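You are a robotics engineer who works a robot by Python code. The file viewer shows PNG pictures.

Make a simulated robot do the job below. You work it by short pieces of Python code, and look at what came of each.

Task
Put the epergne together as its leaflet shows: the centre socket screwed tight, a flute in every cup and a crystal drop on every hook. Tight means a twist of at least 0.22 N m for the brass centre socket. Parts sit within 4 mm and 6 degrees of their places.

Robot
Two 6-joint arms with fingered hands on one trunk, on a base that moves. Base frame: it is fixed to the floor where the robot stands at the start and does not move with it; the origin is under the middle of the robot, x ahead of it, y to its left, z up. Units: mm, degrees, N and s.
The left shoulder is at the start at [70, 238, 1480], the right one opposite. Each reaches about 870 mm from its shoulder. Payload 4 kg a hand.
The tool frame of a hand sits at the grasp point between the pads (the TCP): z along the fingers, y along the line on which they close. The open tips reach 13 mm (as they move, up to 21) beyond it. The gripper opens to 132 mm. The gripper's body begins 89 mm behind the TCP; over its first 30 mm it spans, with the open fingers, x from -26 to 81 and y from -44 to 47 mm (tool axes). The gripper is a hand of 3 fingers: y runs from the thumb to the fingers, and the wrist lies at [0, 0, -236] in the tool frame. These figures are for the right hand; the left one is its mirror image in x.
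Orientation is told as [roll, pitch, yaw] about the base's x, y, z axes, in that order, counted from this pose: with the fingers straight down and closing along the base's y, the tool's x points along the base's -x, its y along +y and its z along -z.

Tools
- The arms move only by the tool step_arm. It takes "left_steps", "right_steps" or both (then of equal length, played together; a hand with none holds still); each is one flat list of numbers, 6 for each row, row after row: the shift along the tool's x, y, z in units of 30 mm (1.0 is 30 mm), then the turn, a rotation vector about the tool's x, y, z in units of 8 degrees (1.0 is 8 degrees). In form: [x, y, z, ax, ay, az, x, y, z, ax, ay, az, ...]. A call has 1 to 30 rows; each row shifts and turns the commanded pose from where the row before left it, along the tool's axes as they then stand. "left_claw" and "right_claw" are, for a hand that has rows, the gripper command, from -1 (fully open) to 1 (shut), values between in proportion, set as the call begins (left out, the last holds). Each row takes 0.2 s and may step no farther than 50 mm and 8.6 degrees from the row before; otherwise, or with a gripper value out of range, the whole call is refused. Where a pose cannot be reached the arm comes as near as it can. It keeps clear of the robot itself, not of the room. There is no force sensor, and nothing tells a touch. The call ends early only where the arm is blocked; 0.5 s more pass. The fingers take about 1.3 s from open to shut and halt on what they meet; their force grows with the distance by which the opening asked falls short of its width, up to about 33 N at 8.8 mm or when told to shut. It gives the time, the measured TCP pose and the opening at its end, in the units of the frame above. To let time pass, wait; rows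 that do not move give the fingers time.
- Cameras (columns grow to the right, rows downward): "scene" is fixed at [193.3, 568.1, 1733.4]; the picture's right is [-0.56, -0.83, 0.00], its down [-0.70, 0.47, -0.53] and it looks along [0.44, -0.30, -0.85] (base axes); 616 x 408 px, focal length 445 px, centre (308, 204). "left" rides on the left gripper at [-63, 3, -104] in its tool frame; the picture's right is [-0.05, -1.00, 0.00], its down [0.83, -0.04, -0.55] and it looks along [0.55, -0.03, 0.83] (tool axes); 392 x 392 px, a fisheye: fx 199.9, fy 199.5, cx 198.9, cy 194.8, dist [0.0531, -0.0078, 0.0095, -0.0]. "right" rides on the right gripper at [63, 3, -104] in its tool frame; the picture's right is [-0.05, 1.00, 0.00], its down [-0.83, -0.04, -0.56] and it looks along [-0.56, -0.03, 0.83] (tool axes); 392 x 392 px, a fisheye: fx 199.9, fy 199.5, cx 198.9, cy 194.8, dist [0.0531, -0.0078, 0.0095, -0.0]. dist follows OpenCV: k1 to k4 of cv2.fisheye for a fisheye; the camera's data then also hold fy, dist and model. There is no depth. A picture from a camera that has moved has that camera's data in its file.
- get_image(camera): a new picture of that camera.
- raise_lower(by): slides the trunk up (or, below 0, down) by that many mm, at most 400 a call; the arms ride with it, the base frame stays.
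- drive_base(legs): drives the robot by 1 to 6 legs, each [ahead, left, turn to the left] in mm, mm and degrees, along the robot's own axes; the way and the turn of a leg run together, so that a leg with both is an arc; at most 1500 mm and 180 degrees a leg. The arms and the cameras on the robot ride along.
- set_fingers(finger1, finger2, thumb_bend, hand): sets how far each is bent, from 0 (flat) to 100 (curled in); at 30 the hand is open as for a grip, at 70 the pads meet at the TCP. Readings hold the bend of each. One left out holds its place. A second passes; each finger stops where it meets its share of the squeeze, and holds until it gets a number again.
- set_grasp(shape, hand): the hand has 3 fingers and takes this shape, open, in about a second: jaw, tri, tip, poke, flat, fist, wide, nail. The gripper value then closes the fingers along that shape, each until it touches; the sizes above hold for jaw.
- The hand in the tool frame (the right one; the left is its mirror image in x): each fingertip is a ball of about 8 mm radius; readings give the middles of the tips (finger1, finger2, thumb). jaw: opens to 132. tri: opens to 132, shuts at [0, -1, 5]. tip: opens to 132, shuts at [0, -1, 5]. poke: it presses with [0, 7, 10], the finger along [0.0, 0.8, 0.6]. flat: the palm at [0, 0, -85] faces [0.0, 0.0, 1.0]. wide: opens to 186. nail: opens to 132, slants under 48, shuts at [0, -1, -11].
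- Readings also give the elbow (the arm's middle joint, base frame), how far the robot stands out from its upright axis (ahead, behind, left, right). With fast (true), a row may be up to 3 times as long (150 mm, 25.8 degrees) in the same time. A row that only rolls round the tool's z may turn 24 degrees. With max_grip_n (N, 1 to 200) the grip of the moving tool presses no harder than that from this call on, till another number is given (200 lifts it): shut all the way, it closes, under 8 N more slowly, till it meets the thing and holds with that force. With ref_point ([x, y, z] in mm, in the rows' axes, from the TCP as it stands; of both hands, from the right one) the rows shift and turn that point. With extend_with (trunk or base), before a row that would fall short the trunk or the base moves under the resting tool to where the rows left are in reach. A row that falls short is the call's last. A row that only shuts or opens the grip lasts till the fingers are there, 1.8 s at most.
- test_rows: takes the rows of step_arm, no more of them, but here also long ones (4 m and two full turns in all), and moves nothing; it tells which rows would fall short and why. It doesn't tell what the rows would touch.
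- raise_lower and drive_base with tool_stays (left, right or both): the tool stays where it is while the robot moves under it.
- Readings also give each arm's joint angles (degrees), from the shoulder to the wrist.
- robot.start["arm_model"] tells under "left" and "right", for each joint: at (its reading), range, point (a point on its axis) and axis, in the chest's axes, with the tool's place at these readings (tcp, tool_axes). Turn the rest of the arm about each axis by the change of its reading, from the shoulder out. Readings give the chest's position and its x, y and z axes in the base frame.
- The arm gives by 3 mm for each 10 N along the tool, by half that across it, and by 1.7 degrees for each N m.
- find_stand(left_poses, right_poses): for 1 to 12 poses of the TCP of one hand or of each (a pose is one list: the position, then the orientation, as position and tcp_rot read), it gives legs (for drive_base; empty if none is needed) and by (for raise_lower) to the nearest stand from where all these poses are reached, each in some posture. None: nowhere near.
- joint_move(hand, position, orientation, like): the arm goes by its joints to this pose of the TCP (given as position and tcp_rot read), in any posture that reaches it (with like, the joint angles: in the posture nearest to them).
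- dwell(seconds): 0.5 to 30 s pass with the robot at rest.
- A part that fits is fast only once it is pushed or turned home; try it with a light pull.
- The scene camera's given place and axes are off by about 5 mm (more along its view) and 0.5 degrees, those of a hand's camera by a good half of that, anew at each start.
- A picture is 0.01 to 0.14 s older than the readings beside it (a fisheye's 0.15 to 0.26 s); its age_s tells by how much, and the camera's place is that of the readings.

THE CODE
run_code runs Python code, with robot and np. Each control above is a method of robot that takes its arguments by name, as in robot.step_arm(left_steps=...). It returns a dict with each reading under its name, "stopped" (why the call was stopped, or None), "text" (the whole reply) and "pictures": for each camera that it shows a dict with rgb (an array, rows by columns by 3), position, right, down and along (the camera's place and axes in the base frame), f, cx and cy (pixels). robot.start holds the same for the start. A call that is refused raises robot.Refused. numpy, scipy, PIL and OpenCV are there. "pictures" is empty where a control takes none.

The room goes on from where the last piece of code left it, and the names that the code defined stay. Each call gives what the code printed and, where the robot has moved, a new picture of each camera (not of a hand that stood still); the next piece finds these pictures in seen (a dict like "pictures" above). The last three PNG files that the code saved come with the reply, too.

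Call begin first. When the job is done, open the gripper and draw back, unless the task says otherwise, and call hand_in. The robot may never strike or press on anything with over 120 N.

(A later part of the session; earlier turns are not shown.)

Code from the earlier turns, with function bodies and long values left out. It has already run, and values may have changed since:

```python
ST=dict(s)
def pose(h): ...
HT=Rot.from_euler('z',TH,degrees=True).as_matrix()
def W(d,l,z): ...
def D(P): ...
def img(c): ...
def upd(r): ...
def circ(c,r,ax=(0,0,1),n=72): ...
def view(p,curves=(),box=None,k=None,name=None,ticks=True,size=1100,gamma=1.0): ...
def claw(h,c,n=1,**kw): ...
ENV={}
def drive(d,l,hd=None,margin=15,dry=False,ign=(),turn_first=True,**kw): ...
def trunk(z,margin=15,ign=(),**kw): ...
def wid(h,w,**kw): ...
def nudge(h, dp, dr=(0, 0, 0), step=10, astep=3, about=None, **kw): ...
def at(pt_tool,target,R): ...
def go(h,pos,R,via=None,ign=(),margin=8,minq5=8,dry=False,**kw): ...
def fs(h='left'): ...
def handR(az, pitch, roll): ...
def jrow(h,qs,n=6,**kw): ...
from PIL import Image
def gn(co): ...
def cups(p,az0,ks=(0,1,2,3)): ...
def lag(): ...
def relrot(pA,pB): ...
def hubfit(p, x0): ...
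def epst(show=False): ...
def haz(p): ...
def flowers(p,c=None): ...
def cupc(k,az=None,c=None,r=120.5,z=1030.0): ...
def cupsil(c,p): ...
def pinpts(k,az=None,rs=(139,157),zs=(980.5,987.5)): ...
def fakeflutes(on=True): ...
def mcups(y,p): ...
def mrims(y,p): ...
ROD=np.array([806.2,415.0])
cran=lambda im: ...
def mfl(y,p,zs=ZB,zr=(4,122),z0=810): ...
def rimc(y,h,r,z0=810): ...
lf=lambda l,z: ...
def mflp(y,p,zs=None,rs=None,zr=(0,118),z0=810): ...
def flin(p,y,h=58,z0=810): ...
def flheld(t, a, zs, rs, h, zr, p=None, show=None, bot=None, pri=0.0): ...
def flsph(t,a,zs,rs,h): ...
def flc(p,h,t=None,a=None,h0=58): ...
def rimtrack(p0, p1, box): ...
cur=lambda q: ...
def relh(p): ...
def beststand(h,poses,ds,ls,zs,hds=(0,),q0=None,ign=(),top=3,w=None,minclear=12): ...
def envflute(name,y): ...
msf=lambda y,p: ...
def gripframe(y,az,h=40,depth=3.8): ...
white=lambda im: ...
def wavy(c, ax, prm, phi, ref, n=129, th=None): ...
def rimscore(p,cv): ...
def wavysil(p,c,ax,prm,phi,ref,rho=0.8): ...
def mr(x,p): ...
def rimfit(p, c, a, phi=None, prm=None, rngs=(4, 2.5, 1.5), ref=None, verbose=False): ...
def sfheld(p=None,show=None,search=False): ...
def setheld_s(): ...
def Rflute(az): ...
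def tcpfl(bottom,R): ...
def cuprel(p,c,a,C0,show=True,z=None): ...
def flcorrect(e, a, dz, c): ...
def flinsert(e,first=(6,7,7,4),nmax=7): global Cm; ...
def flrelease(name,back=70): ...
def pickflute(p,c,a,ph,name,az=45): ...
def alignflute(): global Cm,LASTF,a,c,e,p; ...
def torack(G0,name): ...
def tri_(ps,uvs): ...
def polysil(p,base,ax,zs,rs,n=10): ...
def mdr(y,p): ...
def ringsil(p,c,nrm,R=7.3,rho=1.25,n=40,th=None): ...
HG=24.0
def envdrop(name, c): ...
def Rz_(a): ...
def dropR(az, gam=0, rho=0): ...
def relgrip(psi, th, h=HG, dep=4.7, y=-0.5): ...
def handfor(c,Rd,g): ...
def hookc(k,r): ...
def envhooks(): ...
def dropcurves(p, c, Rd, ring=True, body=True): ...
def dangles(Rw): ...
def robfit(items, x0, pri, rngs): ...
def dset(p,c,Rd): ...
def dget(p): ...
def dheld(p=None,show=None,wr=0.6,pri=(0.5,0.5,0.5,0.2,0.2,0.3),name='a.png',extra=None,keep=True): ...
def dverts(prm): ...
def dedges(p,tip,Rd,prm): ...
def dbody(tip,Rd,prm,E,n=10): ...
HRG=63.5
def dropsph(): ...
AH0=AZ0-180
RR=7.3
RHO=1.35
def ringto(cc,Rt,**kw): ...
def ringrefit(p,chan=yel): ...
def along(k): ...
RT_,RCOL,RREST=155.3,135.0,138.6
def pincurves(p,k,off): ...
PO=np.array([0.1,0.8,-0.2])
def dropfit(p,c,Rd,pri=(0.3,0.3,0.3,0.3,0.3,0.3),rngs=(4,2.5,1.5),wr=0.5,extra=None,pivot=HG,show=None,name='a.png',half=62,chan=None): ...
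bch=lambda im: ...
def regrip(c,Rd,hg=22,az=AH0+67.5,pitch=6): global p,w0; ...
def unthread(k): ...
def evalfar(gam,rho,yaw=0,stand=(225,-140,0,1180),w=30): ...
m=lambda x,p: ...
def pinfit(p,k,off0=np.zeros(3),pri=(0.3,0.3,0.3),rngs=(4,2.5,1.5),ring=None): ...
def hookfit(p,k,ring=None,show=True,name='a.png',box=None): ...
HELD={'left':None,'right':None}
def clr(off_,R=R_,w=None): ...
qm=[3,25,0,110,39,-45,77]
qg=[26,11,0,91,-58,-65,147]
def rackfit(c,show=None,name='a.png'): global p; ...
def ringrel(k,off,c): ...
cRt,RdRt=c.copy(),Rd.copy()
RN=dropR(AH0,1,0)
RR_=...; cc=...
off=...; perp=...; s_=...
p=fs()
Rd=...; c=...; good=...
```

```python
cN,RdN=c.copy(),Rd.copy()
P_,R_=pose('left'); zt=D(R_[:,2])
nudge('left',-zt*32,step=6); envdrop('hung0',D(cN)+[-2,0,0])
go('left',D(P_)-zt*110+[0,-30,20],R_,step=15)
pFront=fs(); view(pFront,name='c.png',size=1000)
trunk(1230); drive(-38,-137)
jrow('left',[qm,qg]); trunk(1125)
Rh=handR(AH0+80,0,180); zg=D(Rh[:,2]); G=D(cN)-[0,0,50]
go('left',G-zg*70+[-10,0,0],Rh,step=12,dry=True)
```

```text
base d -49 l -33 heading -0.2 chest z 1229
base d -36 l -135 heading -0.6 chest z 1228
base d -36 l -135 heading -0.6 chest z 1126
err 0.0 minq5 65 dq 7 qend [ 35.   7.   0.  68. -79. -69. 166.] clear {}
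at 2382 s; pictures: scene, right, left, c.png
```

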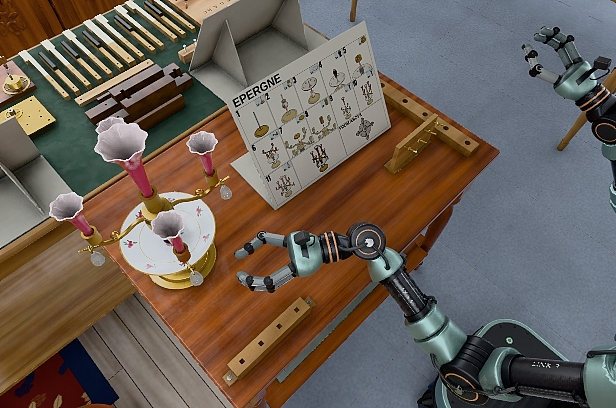

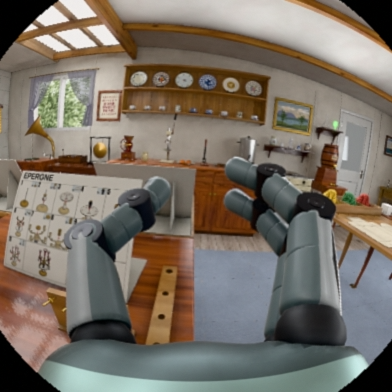

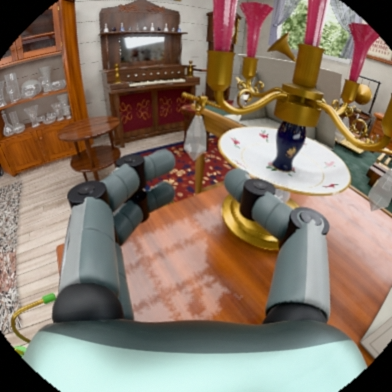

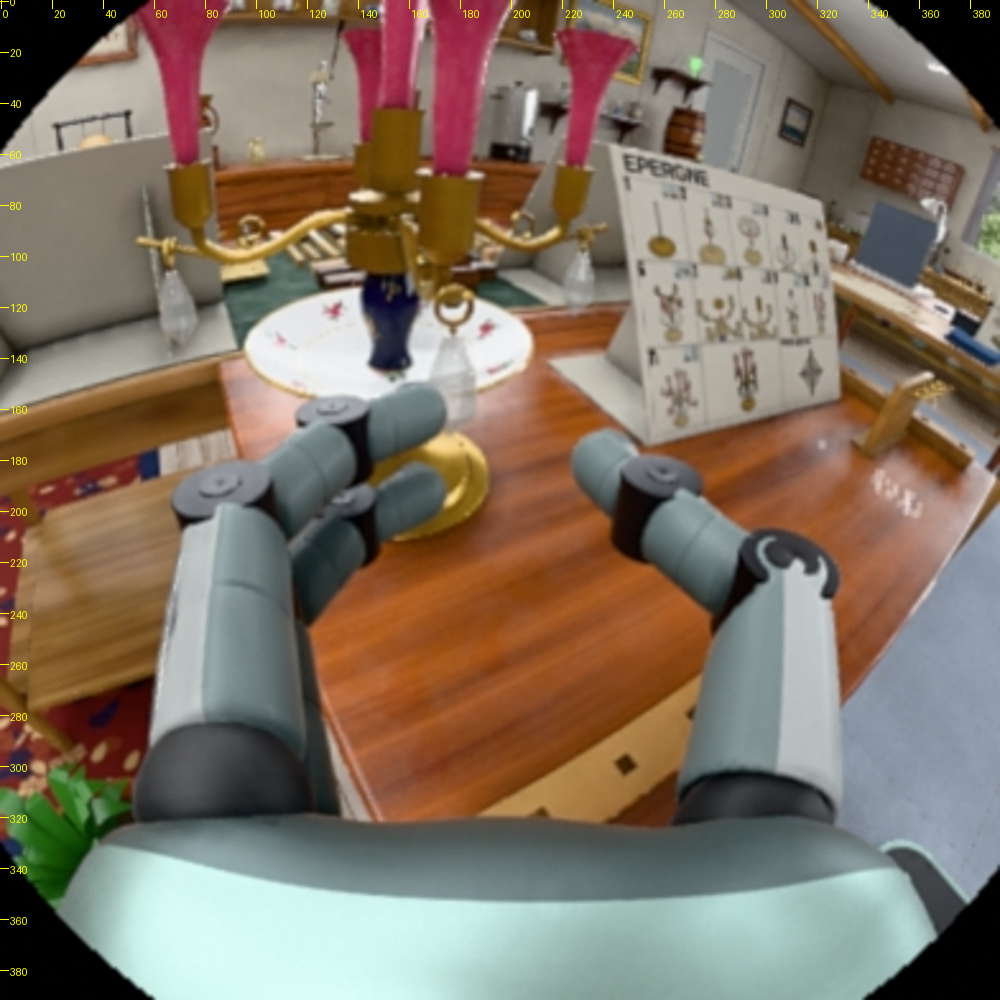

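```python
go('left',G-zg*70+[-10,0,0],Rh,step=12)
upd(robot.dwell(seconds=1))
p=fs(); c,Rd,x,good=dropfit(p,cN,RdN,pri=(0.5,2,0.8,3,0.3,3),wr=0.4,chan=bch,pivot=HRG,show=[],name='a.png',half=40)
off=hookfit(p,0,ring=(c,Rd),show=False); s_,perp=ringrel(0,off,c); print(dangles(Rd),good)
view(p,box=(170,0,392,222),name='b.png',size=1100)
```

```text
pin offset [ 1.48  2.08 -0.15] radial -1.1 tang -2.3
ring [669.9 437.5 978.4] past the tip 18.4 perp [-1.7 -2.  -3.7]
[-9.4  4.  -0.5] [57, 37]
at 2385 s; pictures: scene, left, a.png, b.png
```

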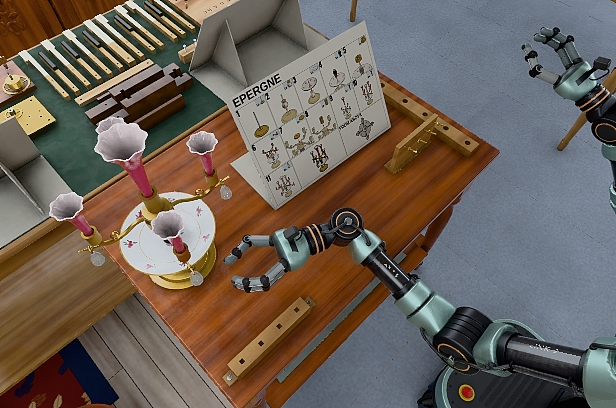

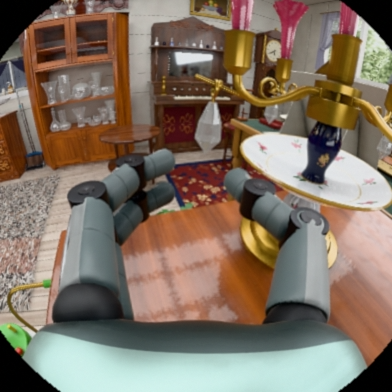

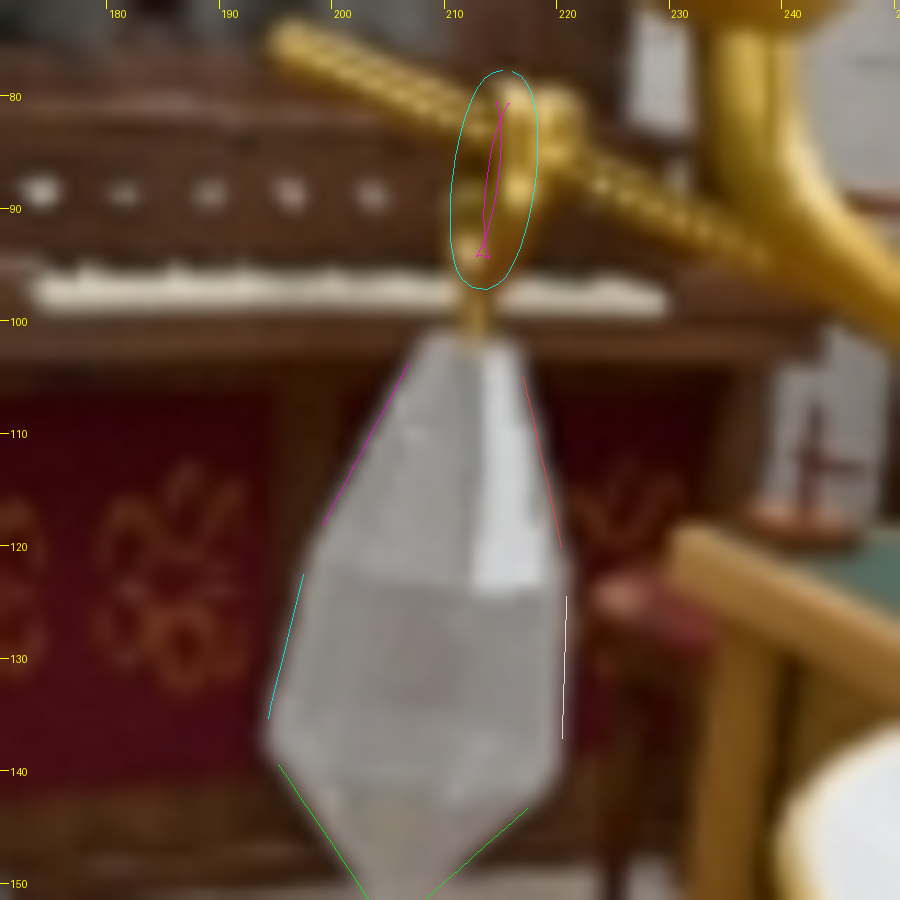

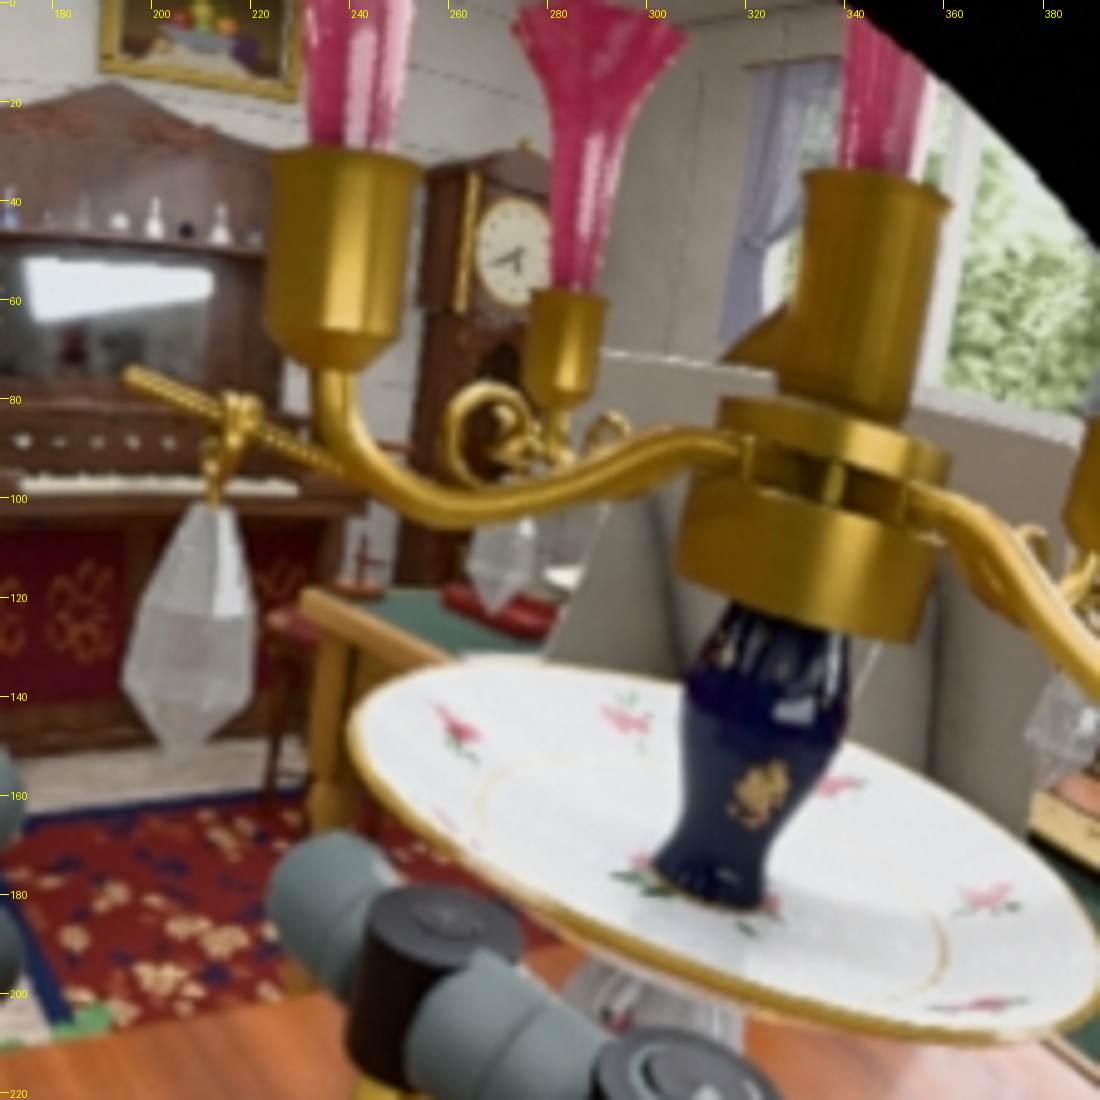

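```python
cN,RdN=c.copy(),Rd.copy(); print(HRG,HG)
c2,R2,x,good=dropfit(p,cN,RdN,pri=(0.5,2,0.8,3,0.3,0.05),wr=0.8,chan=bch,pivot=HRG); print('loose yaw',dangles(R2),good)
ENV.pop('hung0'); wid('left',40)
Rh=handR(AH0+67.5,6,180); G=D(cN-(HRG-24)*RdN[:,2])
go('left',at(np.array([0,3.0,40]),G,Rh),Rh,step=8)
go('left',at(np.array([0,5.0,4.5]),G,Rh),Rh,step=5)
def lean(c,Rd,show=None,name='a.png'):
    global p
    p=fs(); c,Rd,x,good=dropfit(p,c,Rd,pri=(0.8,1.5,0.8,2,0.15,3),wr=0.3,chan=bch,pivot=HRG,show=show,name=name)
    print('ring',D(c).round(1),dangles(Rd),good,'axis in tool',(p['R'].T@(c-(HRG-22)*Rd[:,2]-p['P'])).round(1)); return c,Rd
c,Rd=lean(cN,RdN,show=[]); print(ST['left_fingertips'])
```

```text
63.5 24.0
loose yaw [-8.8  4.4 -0.5] [57, 44]
ring [669.8 437.  977. ] [-9.3  4.5 -0.7] [52, 37] axis in tool [2.5 5.4 4.6]
[[-12.0, 27.1, 6.1], [11.6, 27.7, 5.1], [-0.3, -28.9, 4.9]]
at 2390 s; pictures: scene, left, a.png
```

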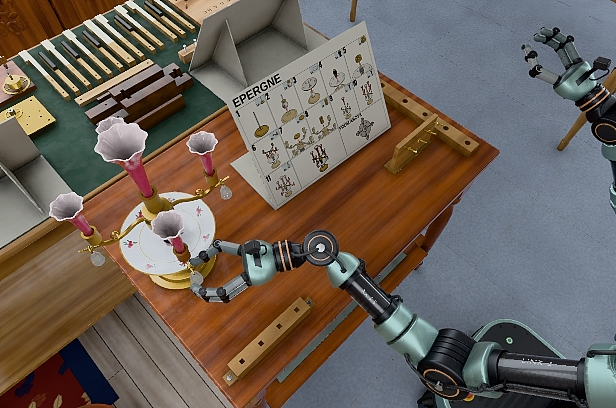

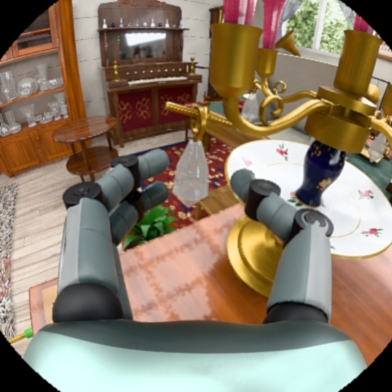

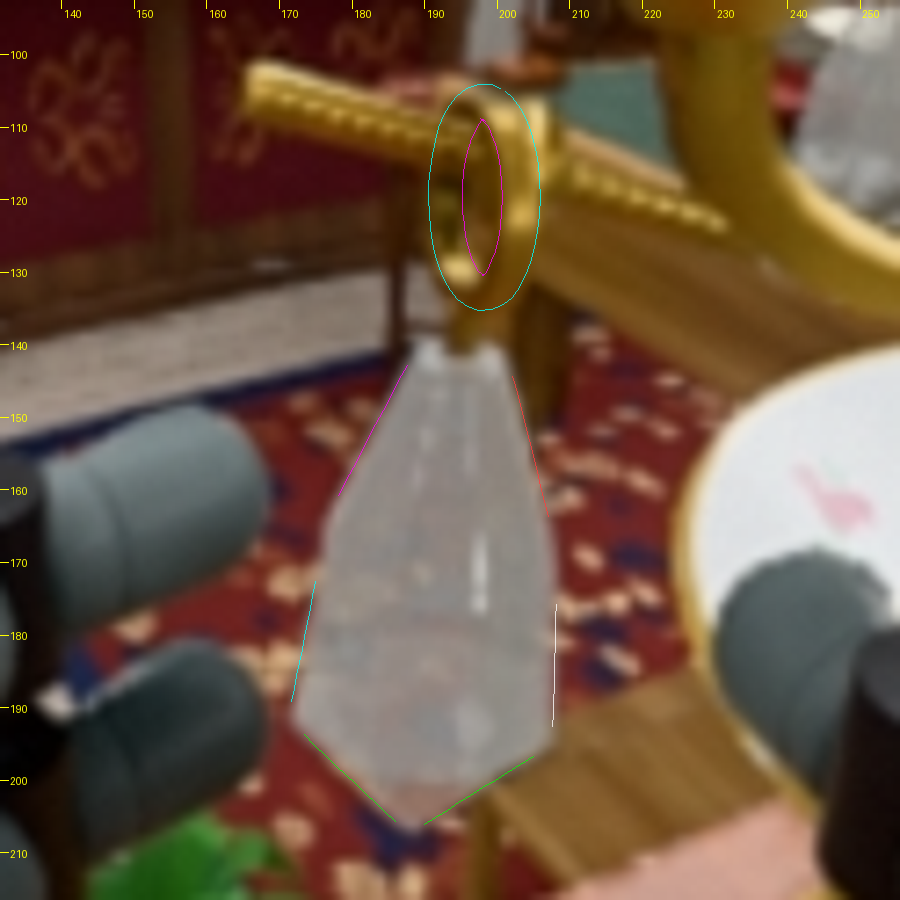

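```python
wid('left',33); c,Rd=lean(c,Rd)
inw=np.array([np.cos(np.radians(AH0)),np.sin(np.radians(AH0)),0])
P_,R_=pose('left'); go('left',D(P_)+inw*9,R_,dry=True)
tot=0
for i in range(5):
    nudge('left',inw*2,step=1); tot+=2
    c,Rd=lean(c,Rd,show=[],name='b.png')
    if dangles(Rd)[1]<0.3: break
nudge('left',-inw*6,step=1.5); upd(robot.dwell(seconds=3))
c,Rd=lean(c,Rd,show=[]); print(tot)
```

```text
ring [669.7 437.5 978.1] [-9.3  4.6 -0.6] [55, 40] axis in tool [2.9 6.1 4.6]
err 0.0 minq5 56 dq 4 qend [ 38.  17.   0.  68. -57. -56. 156.] clear {'m0': (19.2, 'fing', 0), 'dish': (19.8, 'fing', 0)}
ring [670.7 437.3 978.1] [-9.2  1.7 -0.6] [52, 34] axis in tool [3.3 6.  5. ]
ring [670.9 436.9 977.4] [-9.2  0.  -0.8] [50, 39] axis in tool [3.2 6.3 5.1]
ring [669.6 437.7 978.9] [-9.2  1.6 -0.6] [56, 34] axis in tool [2.3 1.6 6.6]
4
at 2400 s; pictures: scene, left, b.png, a.png
```

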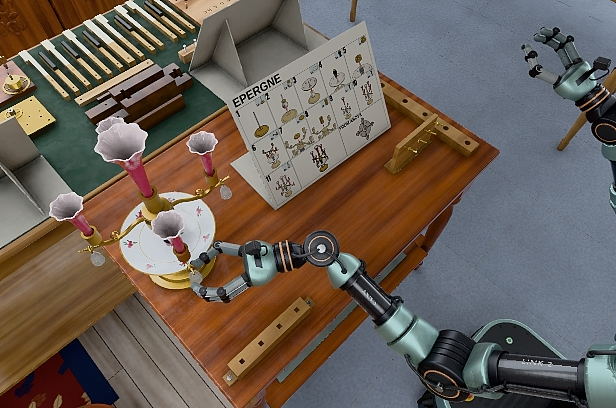

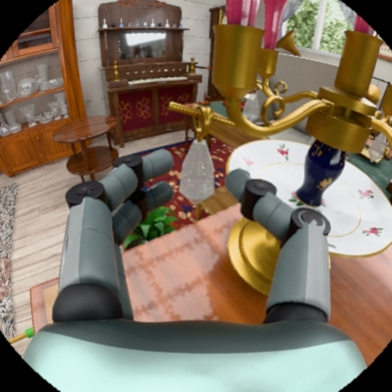

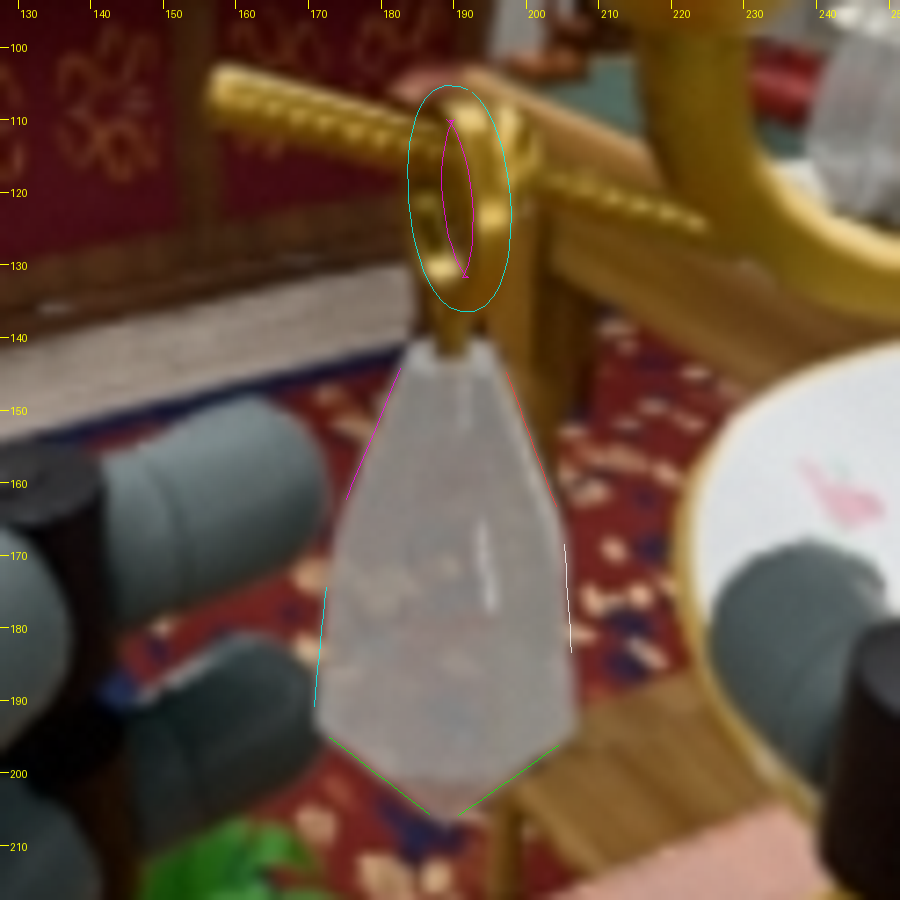

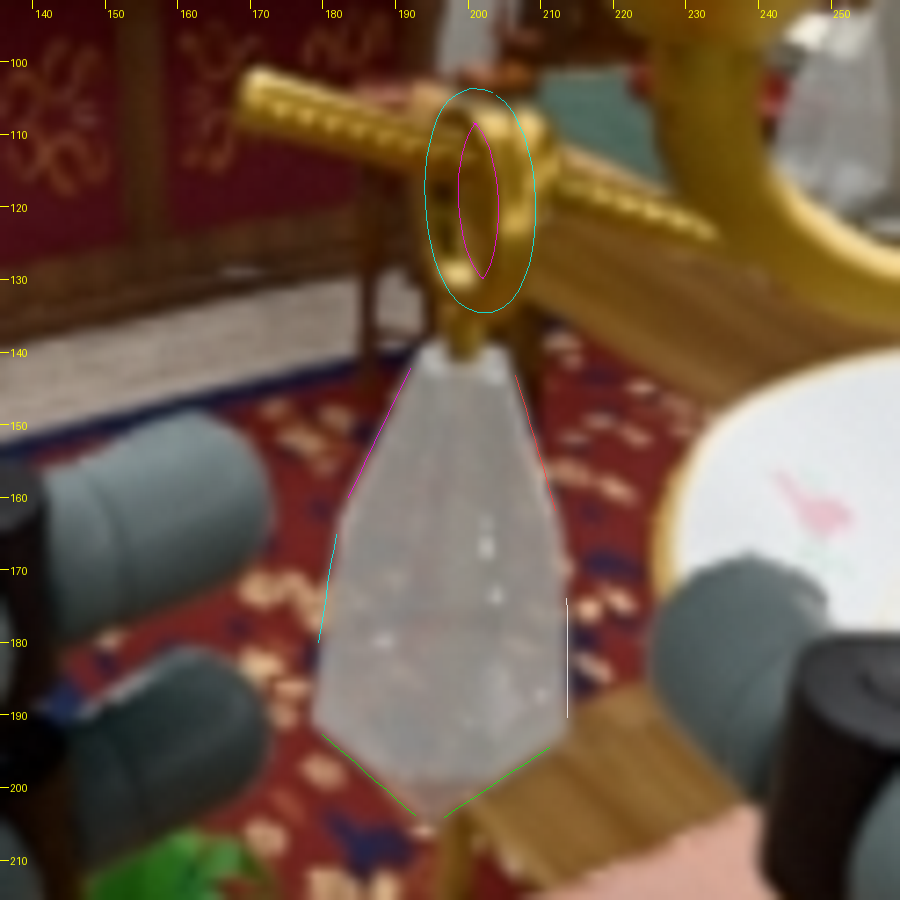

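```python
upd(robot.dwell(seconds=20)); c,Rd=lean(c,Rd)
upd(robot.dwell(seconds=20)); c,Rd=lean(c,Rd)
```

```text
ring [669.5 437.8 978.9] [-9.2  1.4 -0.6] [55, 34] axis in tool [2.3 1.6 6.7]
ring [669.5 437.8 978.9] [-9.2  1.4 -0.6] [54, 34] axis in tool [2.3 1.6 6.7]
at 2441 s; pictures: scene
```

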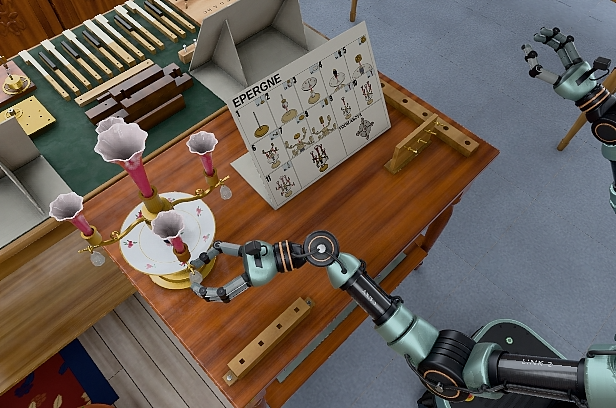

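```python
cN,RdN=c.copy(),Rd.copy()
P_,R_=pose('left'); zt=D(R_[:,2])
nudge('left',-zt*35,step=6); envdrop('hung0',D(cN))
go('left',D(P_)-zt*90+[-15,0,0],R_,step=12)
Rh=handR(AH0+22.5,6,180); G=D(cRt)-[0,0,HRG-22]
ps=[(at(np.array([0,0,s]),G,Rh),Rh) for s in (90,40,4.5)]
b=beststand('left',ps,(40,80,120,160),(-200,-150,-100,-50),(1150,1200,1250,1300),(0,),q0=[15,15,0,95,-10,-40,100],w=34,top=5,ign=('hung1',))
```

```text
(20.9, (40, -100, 0, 1150), array([  6.,  17.,   0., 112., -14., -39., 120.]), array([ 20.,  15.,   0.,  92., -12., -31., 115.])) {'dish': (12.1, 'fing'), 'm1': (14.7, 'fing')}
(20.9, (80, -150, 0, 1150), array([ -3.,  35.,   0., 117., -14., -38., 138.]), array([ 13.,  27.,   0.,  98.,  -7., -31., 122.])) {'dish': (12.1, 'fing'), 'm1': (14.7, 'fing')}
(18.8, (40, -50, 0, 1150), array([  7.,   5.,   0., 113., -19., -39., 111.]), array([ 20.,   6.,   0.,  93., -19., -32., 114.])) {'dish': (12.1, 'fing'), 'm1': (14.7, 'fing')}
(18.2, (80, -100, 0, 1150), array([ -1.,  21.,   0., 120., -16., -41., 125.]), array([ 13.,  18.,   0., 101., -12., -34., 118.])) {'dish': (12.1, 'fing'), 'm1': (14.7, 'fing')}
(18.0, (40, -150, 0, 1150), array([  5.,  29.,   0., 109., -10., -36., 128.]), array([ 20.,  22.,   0.,  88.,  -5., -28., 116.])) {'dish': (12.1, 'fing'), 'm1': (14.7, 'fing')}
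at 2444 s; pictures: scene, left
```

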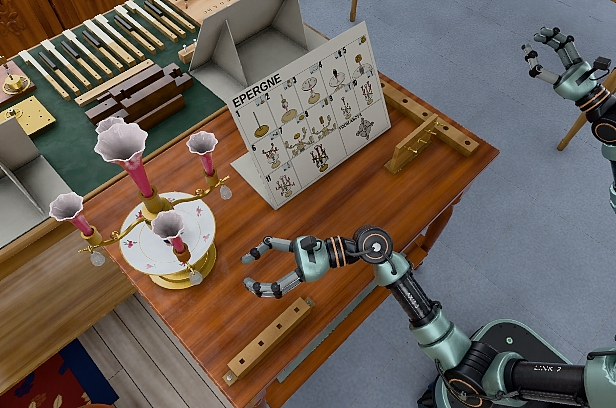

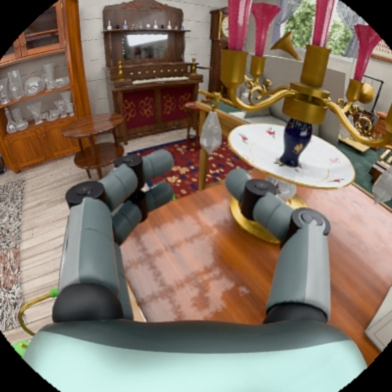

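```python
trunk(1170)
Pq=at(np.array([0,0,165]),G,Rh)
go('left',Pq,Rh,dry=True); go('left',Pq,Rh,step=15,astep=4); print(ST['left_joint angles'])
drive(40,-125,dry=True); drive(40,-125)
go('left',at(np.array([0,0,45]),G,Rh),Rh,step=10)
c,Rd=lean(cRt,HT@dropR(AH0+90,3),show=[])
c2,R2,x,good=dropfit(p,c,Rd,pri=(0.5,2,0.8,3,0.3,0.05),wr=0.8,chan=bch,pivot=HRG); print('loose yaw',dangles(R2),good)
```

```text
base d -36 l -135 heading -0.6 chest z 1170
err 0.0 minq5 36 dq 5 qend [  6.  22.   0. 109. -14. -36. 125.] clear {}
[5.9, 22.1, 0.0, 109.7, -13.6, -36.9, 124.6]
base clear 174 {'left': {}, 'right': {}}
base d 40 l -128 heading -0.3 chest z 1170
ring [783.  279.3 978.4] [80.7  1.9 -0.1] [59, 28] axis in tool [-1.2 -1.9 44.4]
loose yaw [80.1  2.6 -0.1] [59, 38]
at 2451 s; pictures: scene, right, left, a.png
```

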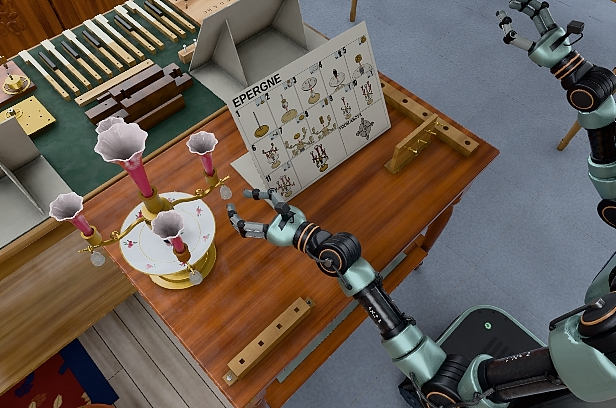

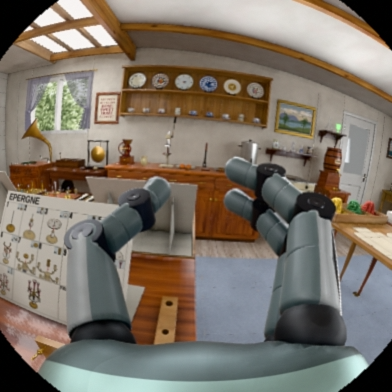

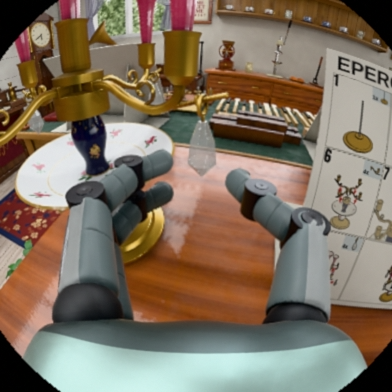

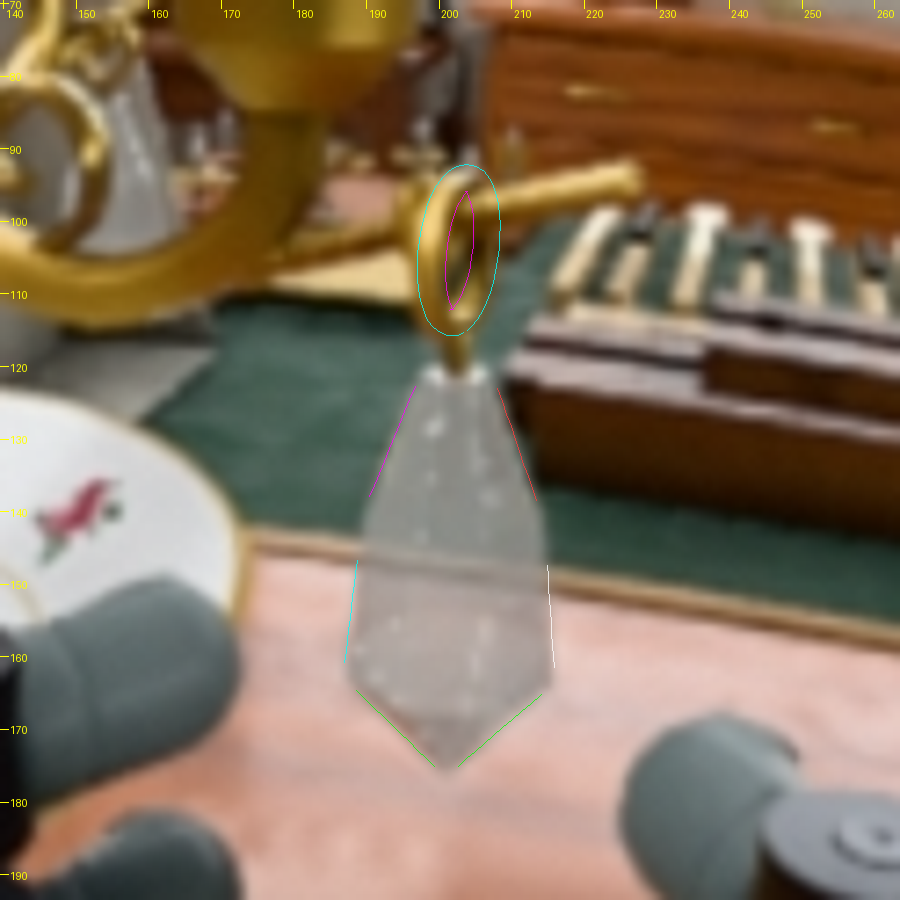

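```python
go('left',at(np.array([0,0,120]),G,Rh),Rh,step=12)
drive(-70,-100); trunk(1290)
wid('left',120)
Rv=handR(25,8,180)
go('left',[540,290,1060],Rv,dry=True); go('left',[540,290,1060],Rv,step=20)
upd(robot.dwell(seconds=1))
p=fs(); view(p,name='a.png',size=1176)
```

```text
base d -68 l -101 heading -0.6 chest z 1169
base d -68 l -101 heading -0.6 chest z 1290
err 0.0 minq5 40 dq 5 qend [ -0.  16.   0. 117. -31. -47. 133.] clear {}
at 2461 s; pictures: scene, right, left, a.png
```

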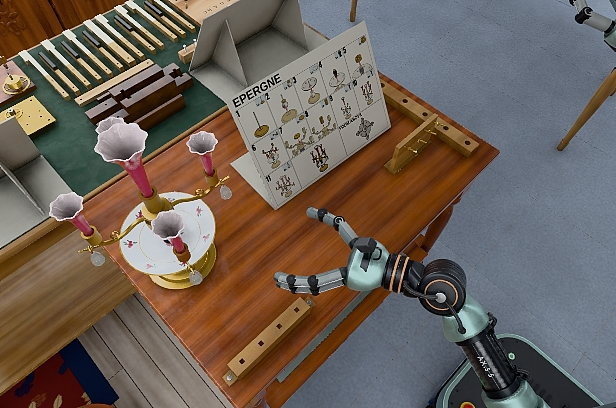

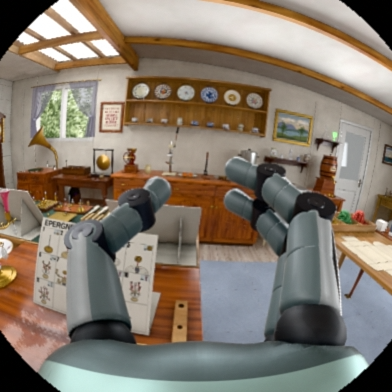

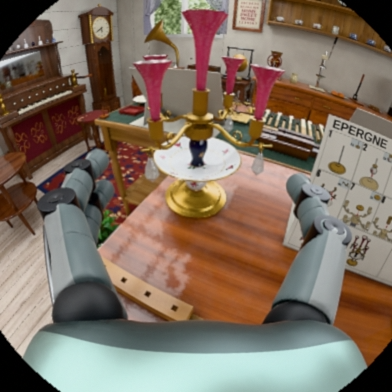

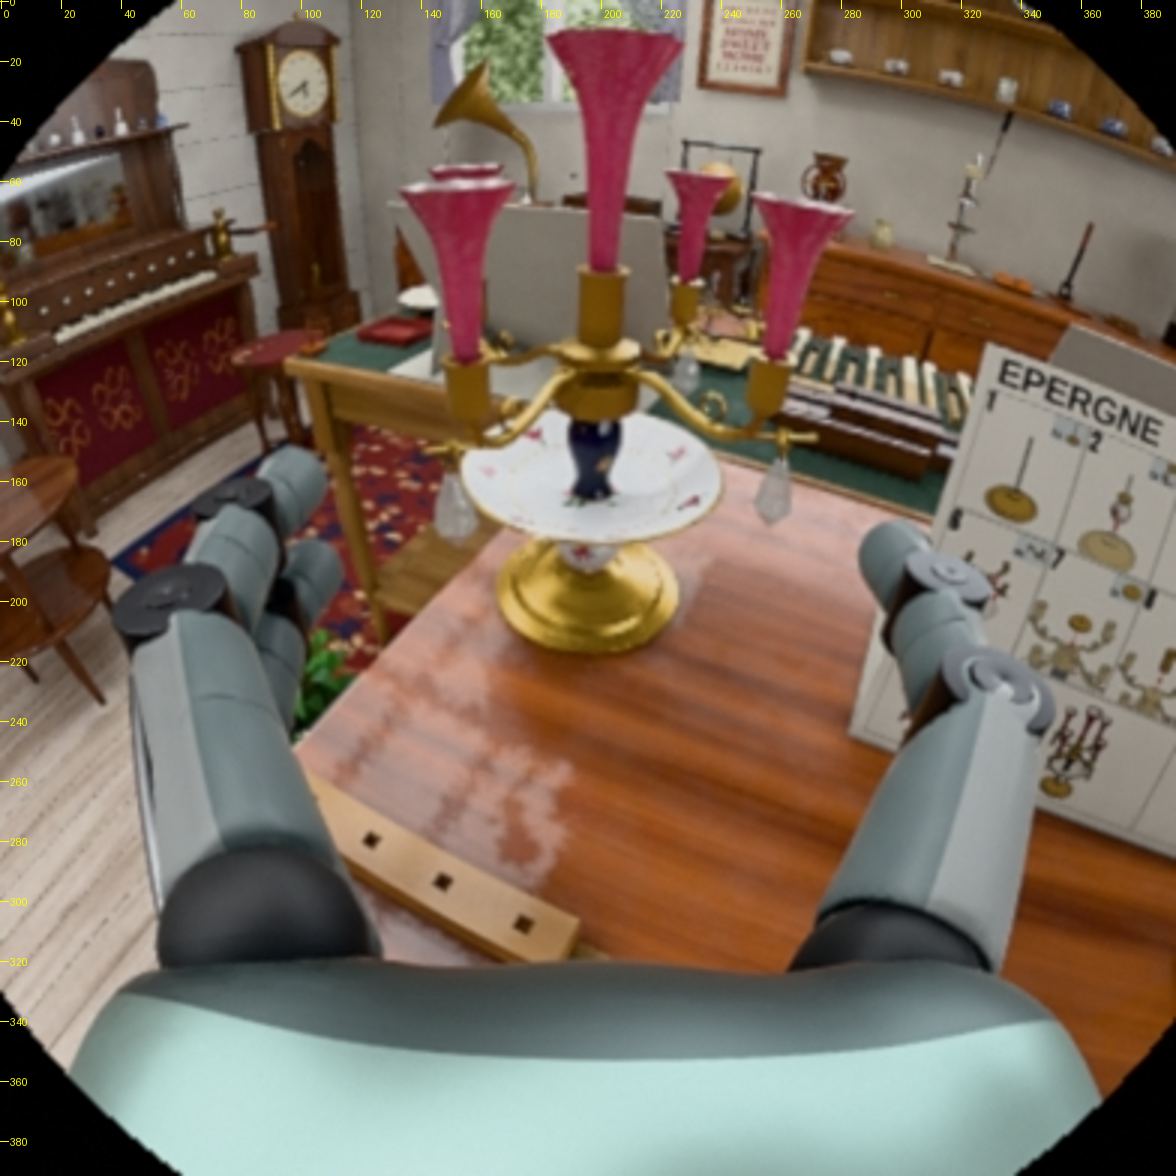

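```python
cur=[]
for k in range(4):
    b_=cupc(k,r=120.1,z=1029.4); cur.append(np.array([W(b_[0],b_[1],z) for z in np.linspace(1029,1115,8)])); cur.append(circ(W(b_[0],b_[1],1115),26,np.array([0,0,1.]),n=30))
cur.append(np.array([W(ROD[0],ROD[1],z) for z in np.linspace(790,1197,20)]))
view(p,cur,box=(205,100,100),name='a.png',size=1100)
drive(-130,-100); claw('left',-1.0,max_grip_n=200); claw('right',-1.0)
upd(robot.dwell(seconds=3))
s1=img('scene'); s0=robot.start['pictures']['scene']
Image.fromarray(np.vstack([s0['rgb'],s1['rgb']])).resize((1232,1632),Image.BICUBIC).save('b.png')
view(s1,box=(150,200,110),name='c.png',size=1000)
print(ST['left_width'],ST['right_width'],D(pose('left')[0]).round(0),D(pose('right')[0]).round(0))
```

```text
base d -135 l -98 heading -0.5 chest z 1289
131.7 131.3 [ 479.  292. 1061.] [ 434. -348. 1283.]
at 2468 s; pictures: scene, right, left, a.png, b.png, c.png
```

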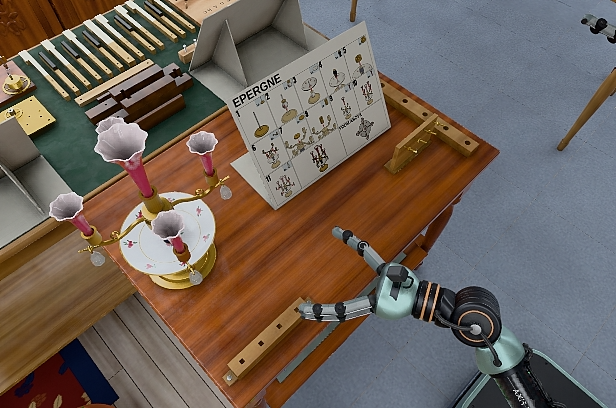

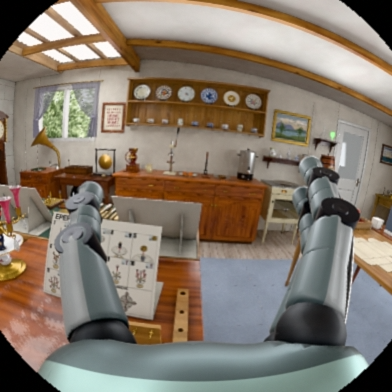

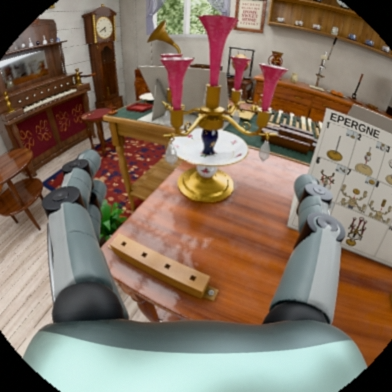

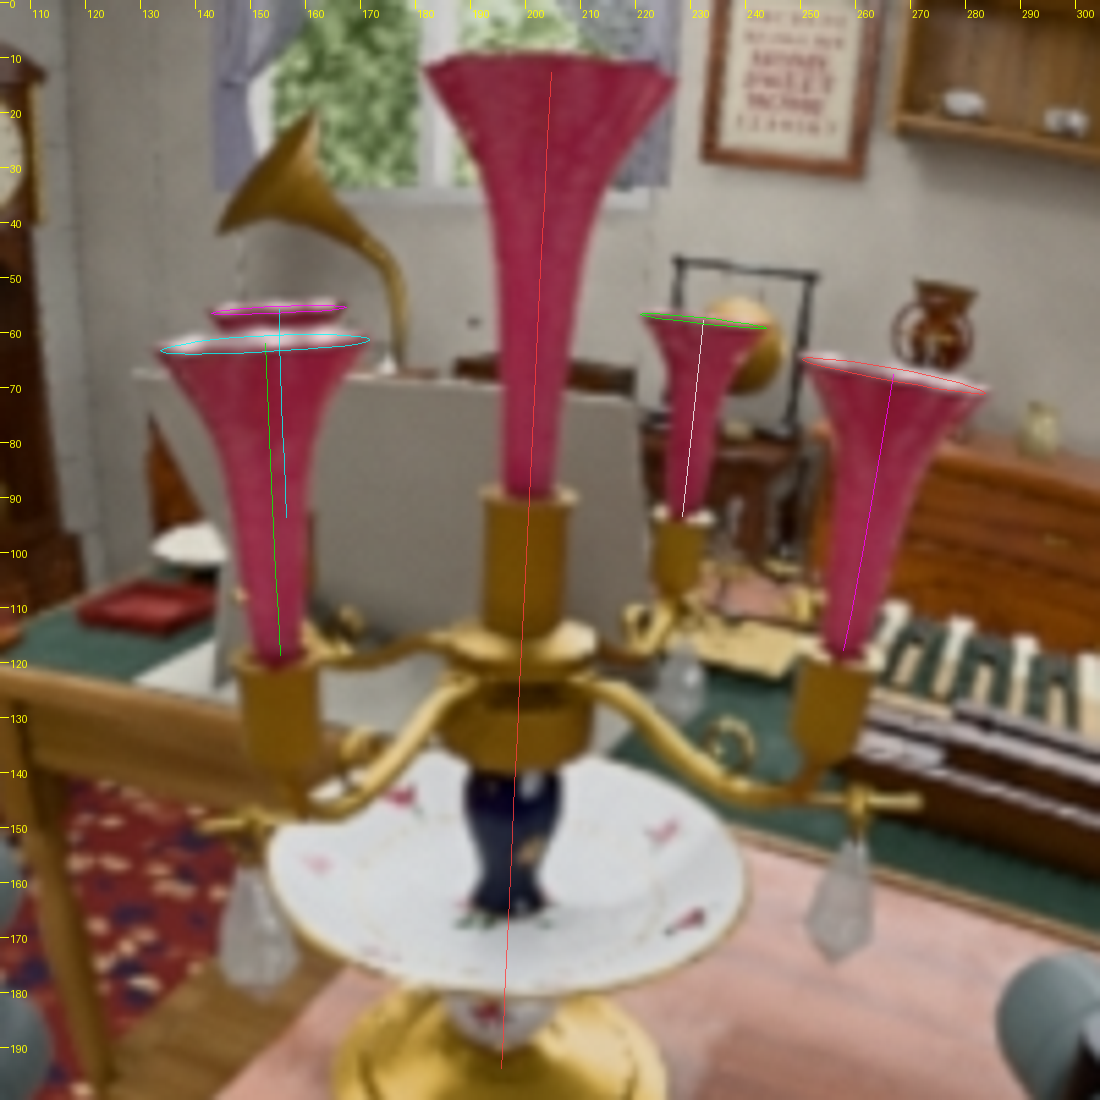

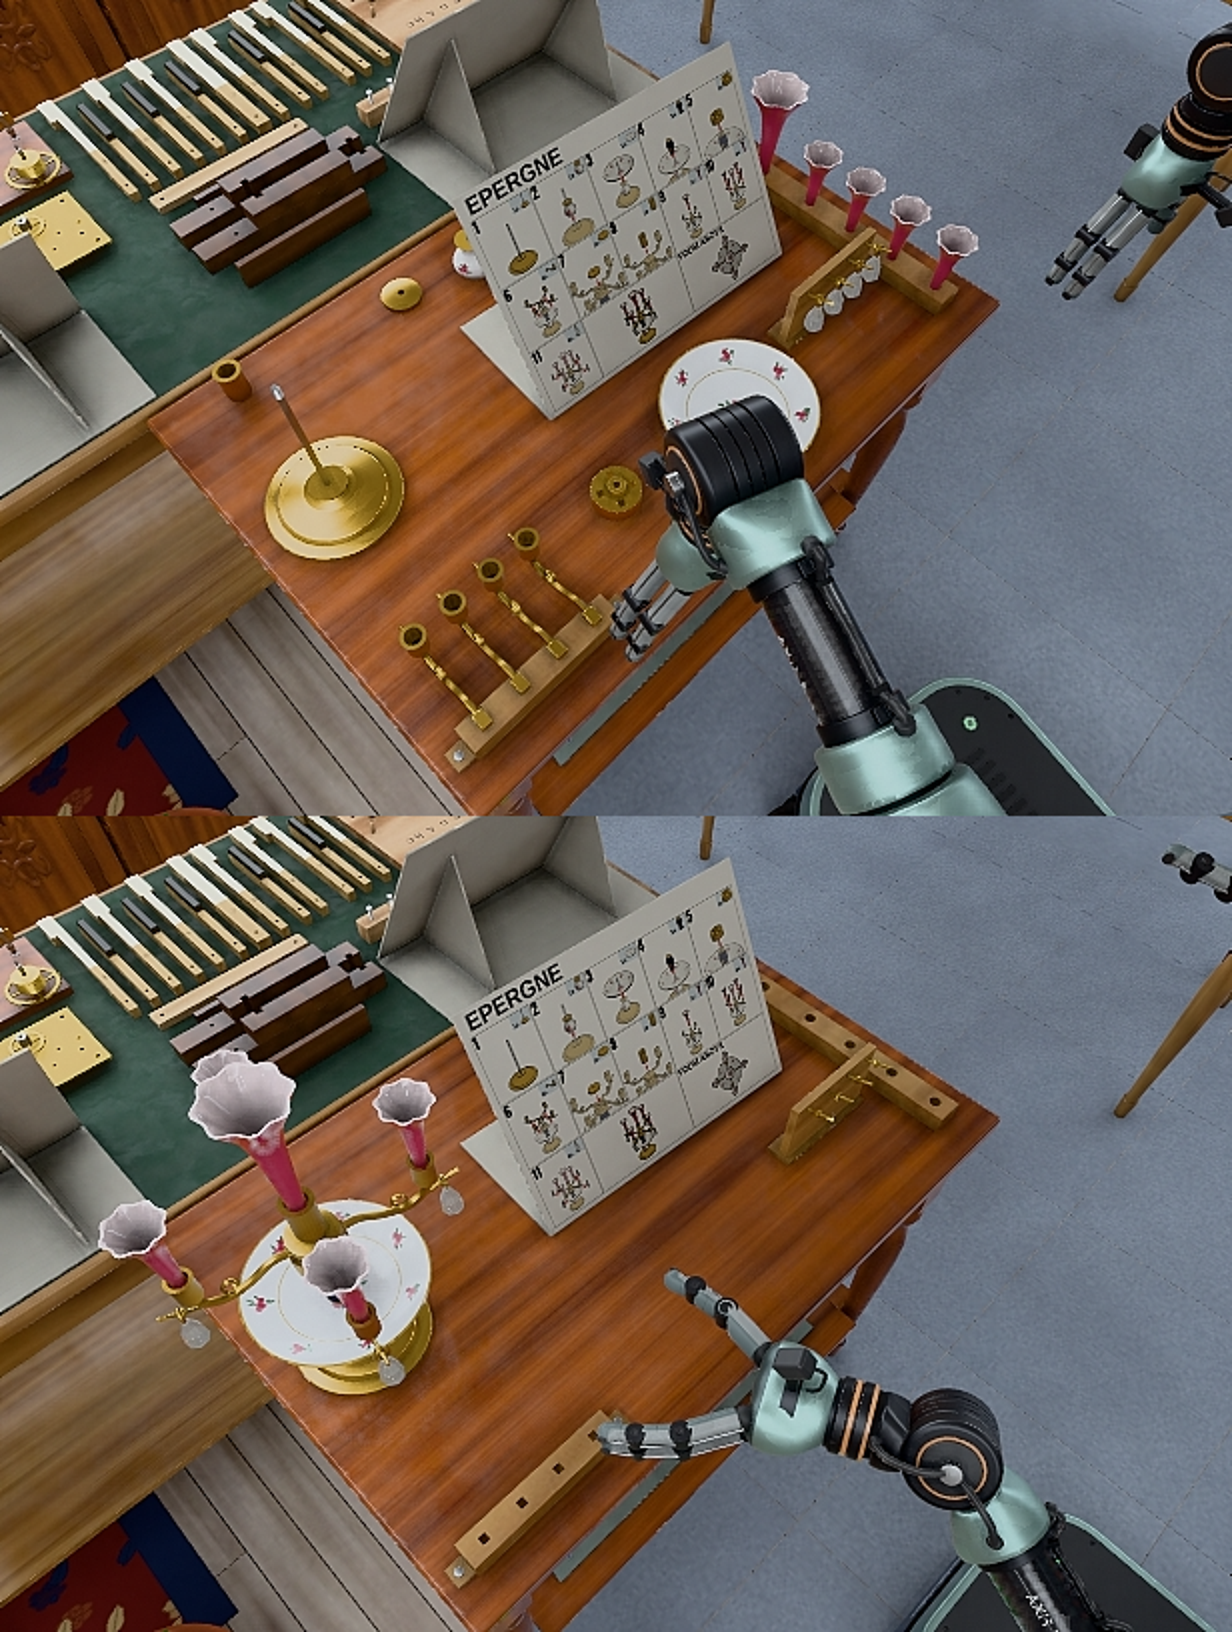

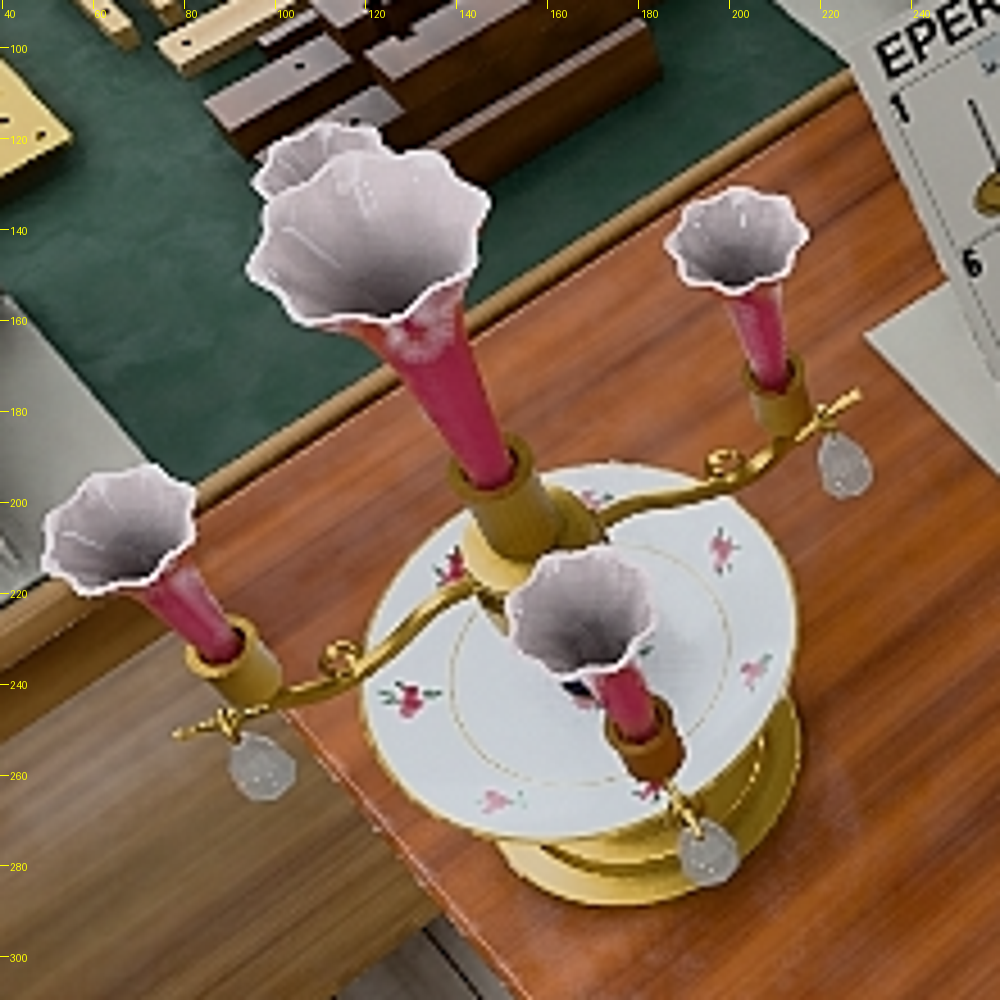

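Request:
hand_in()

```text
Handed in.
```

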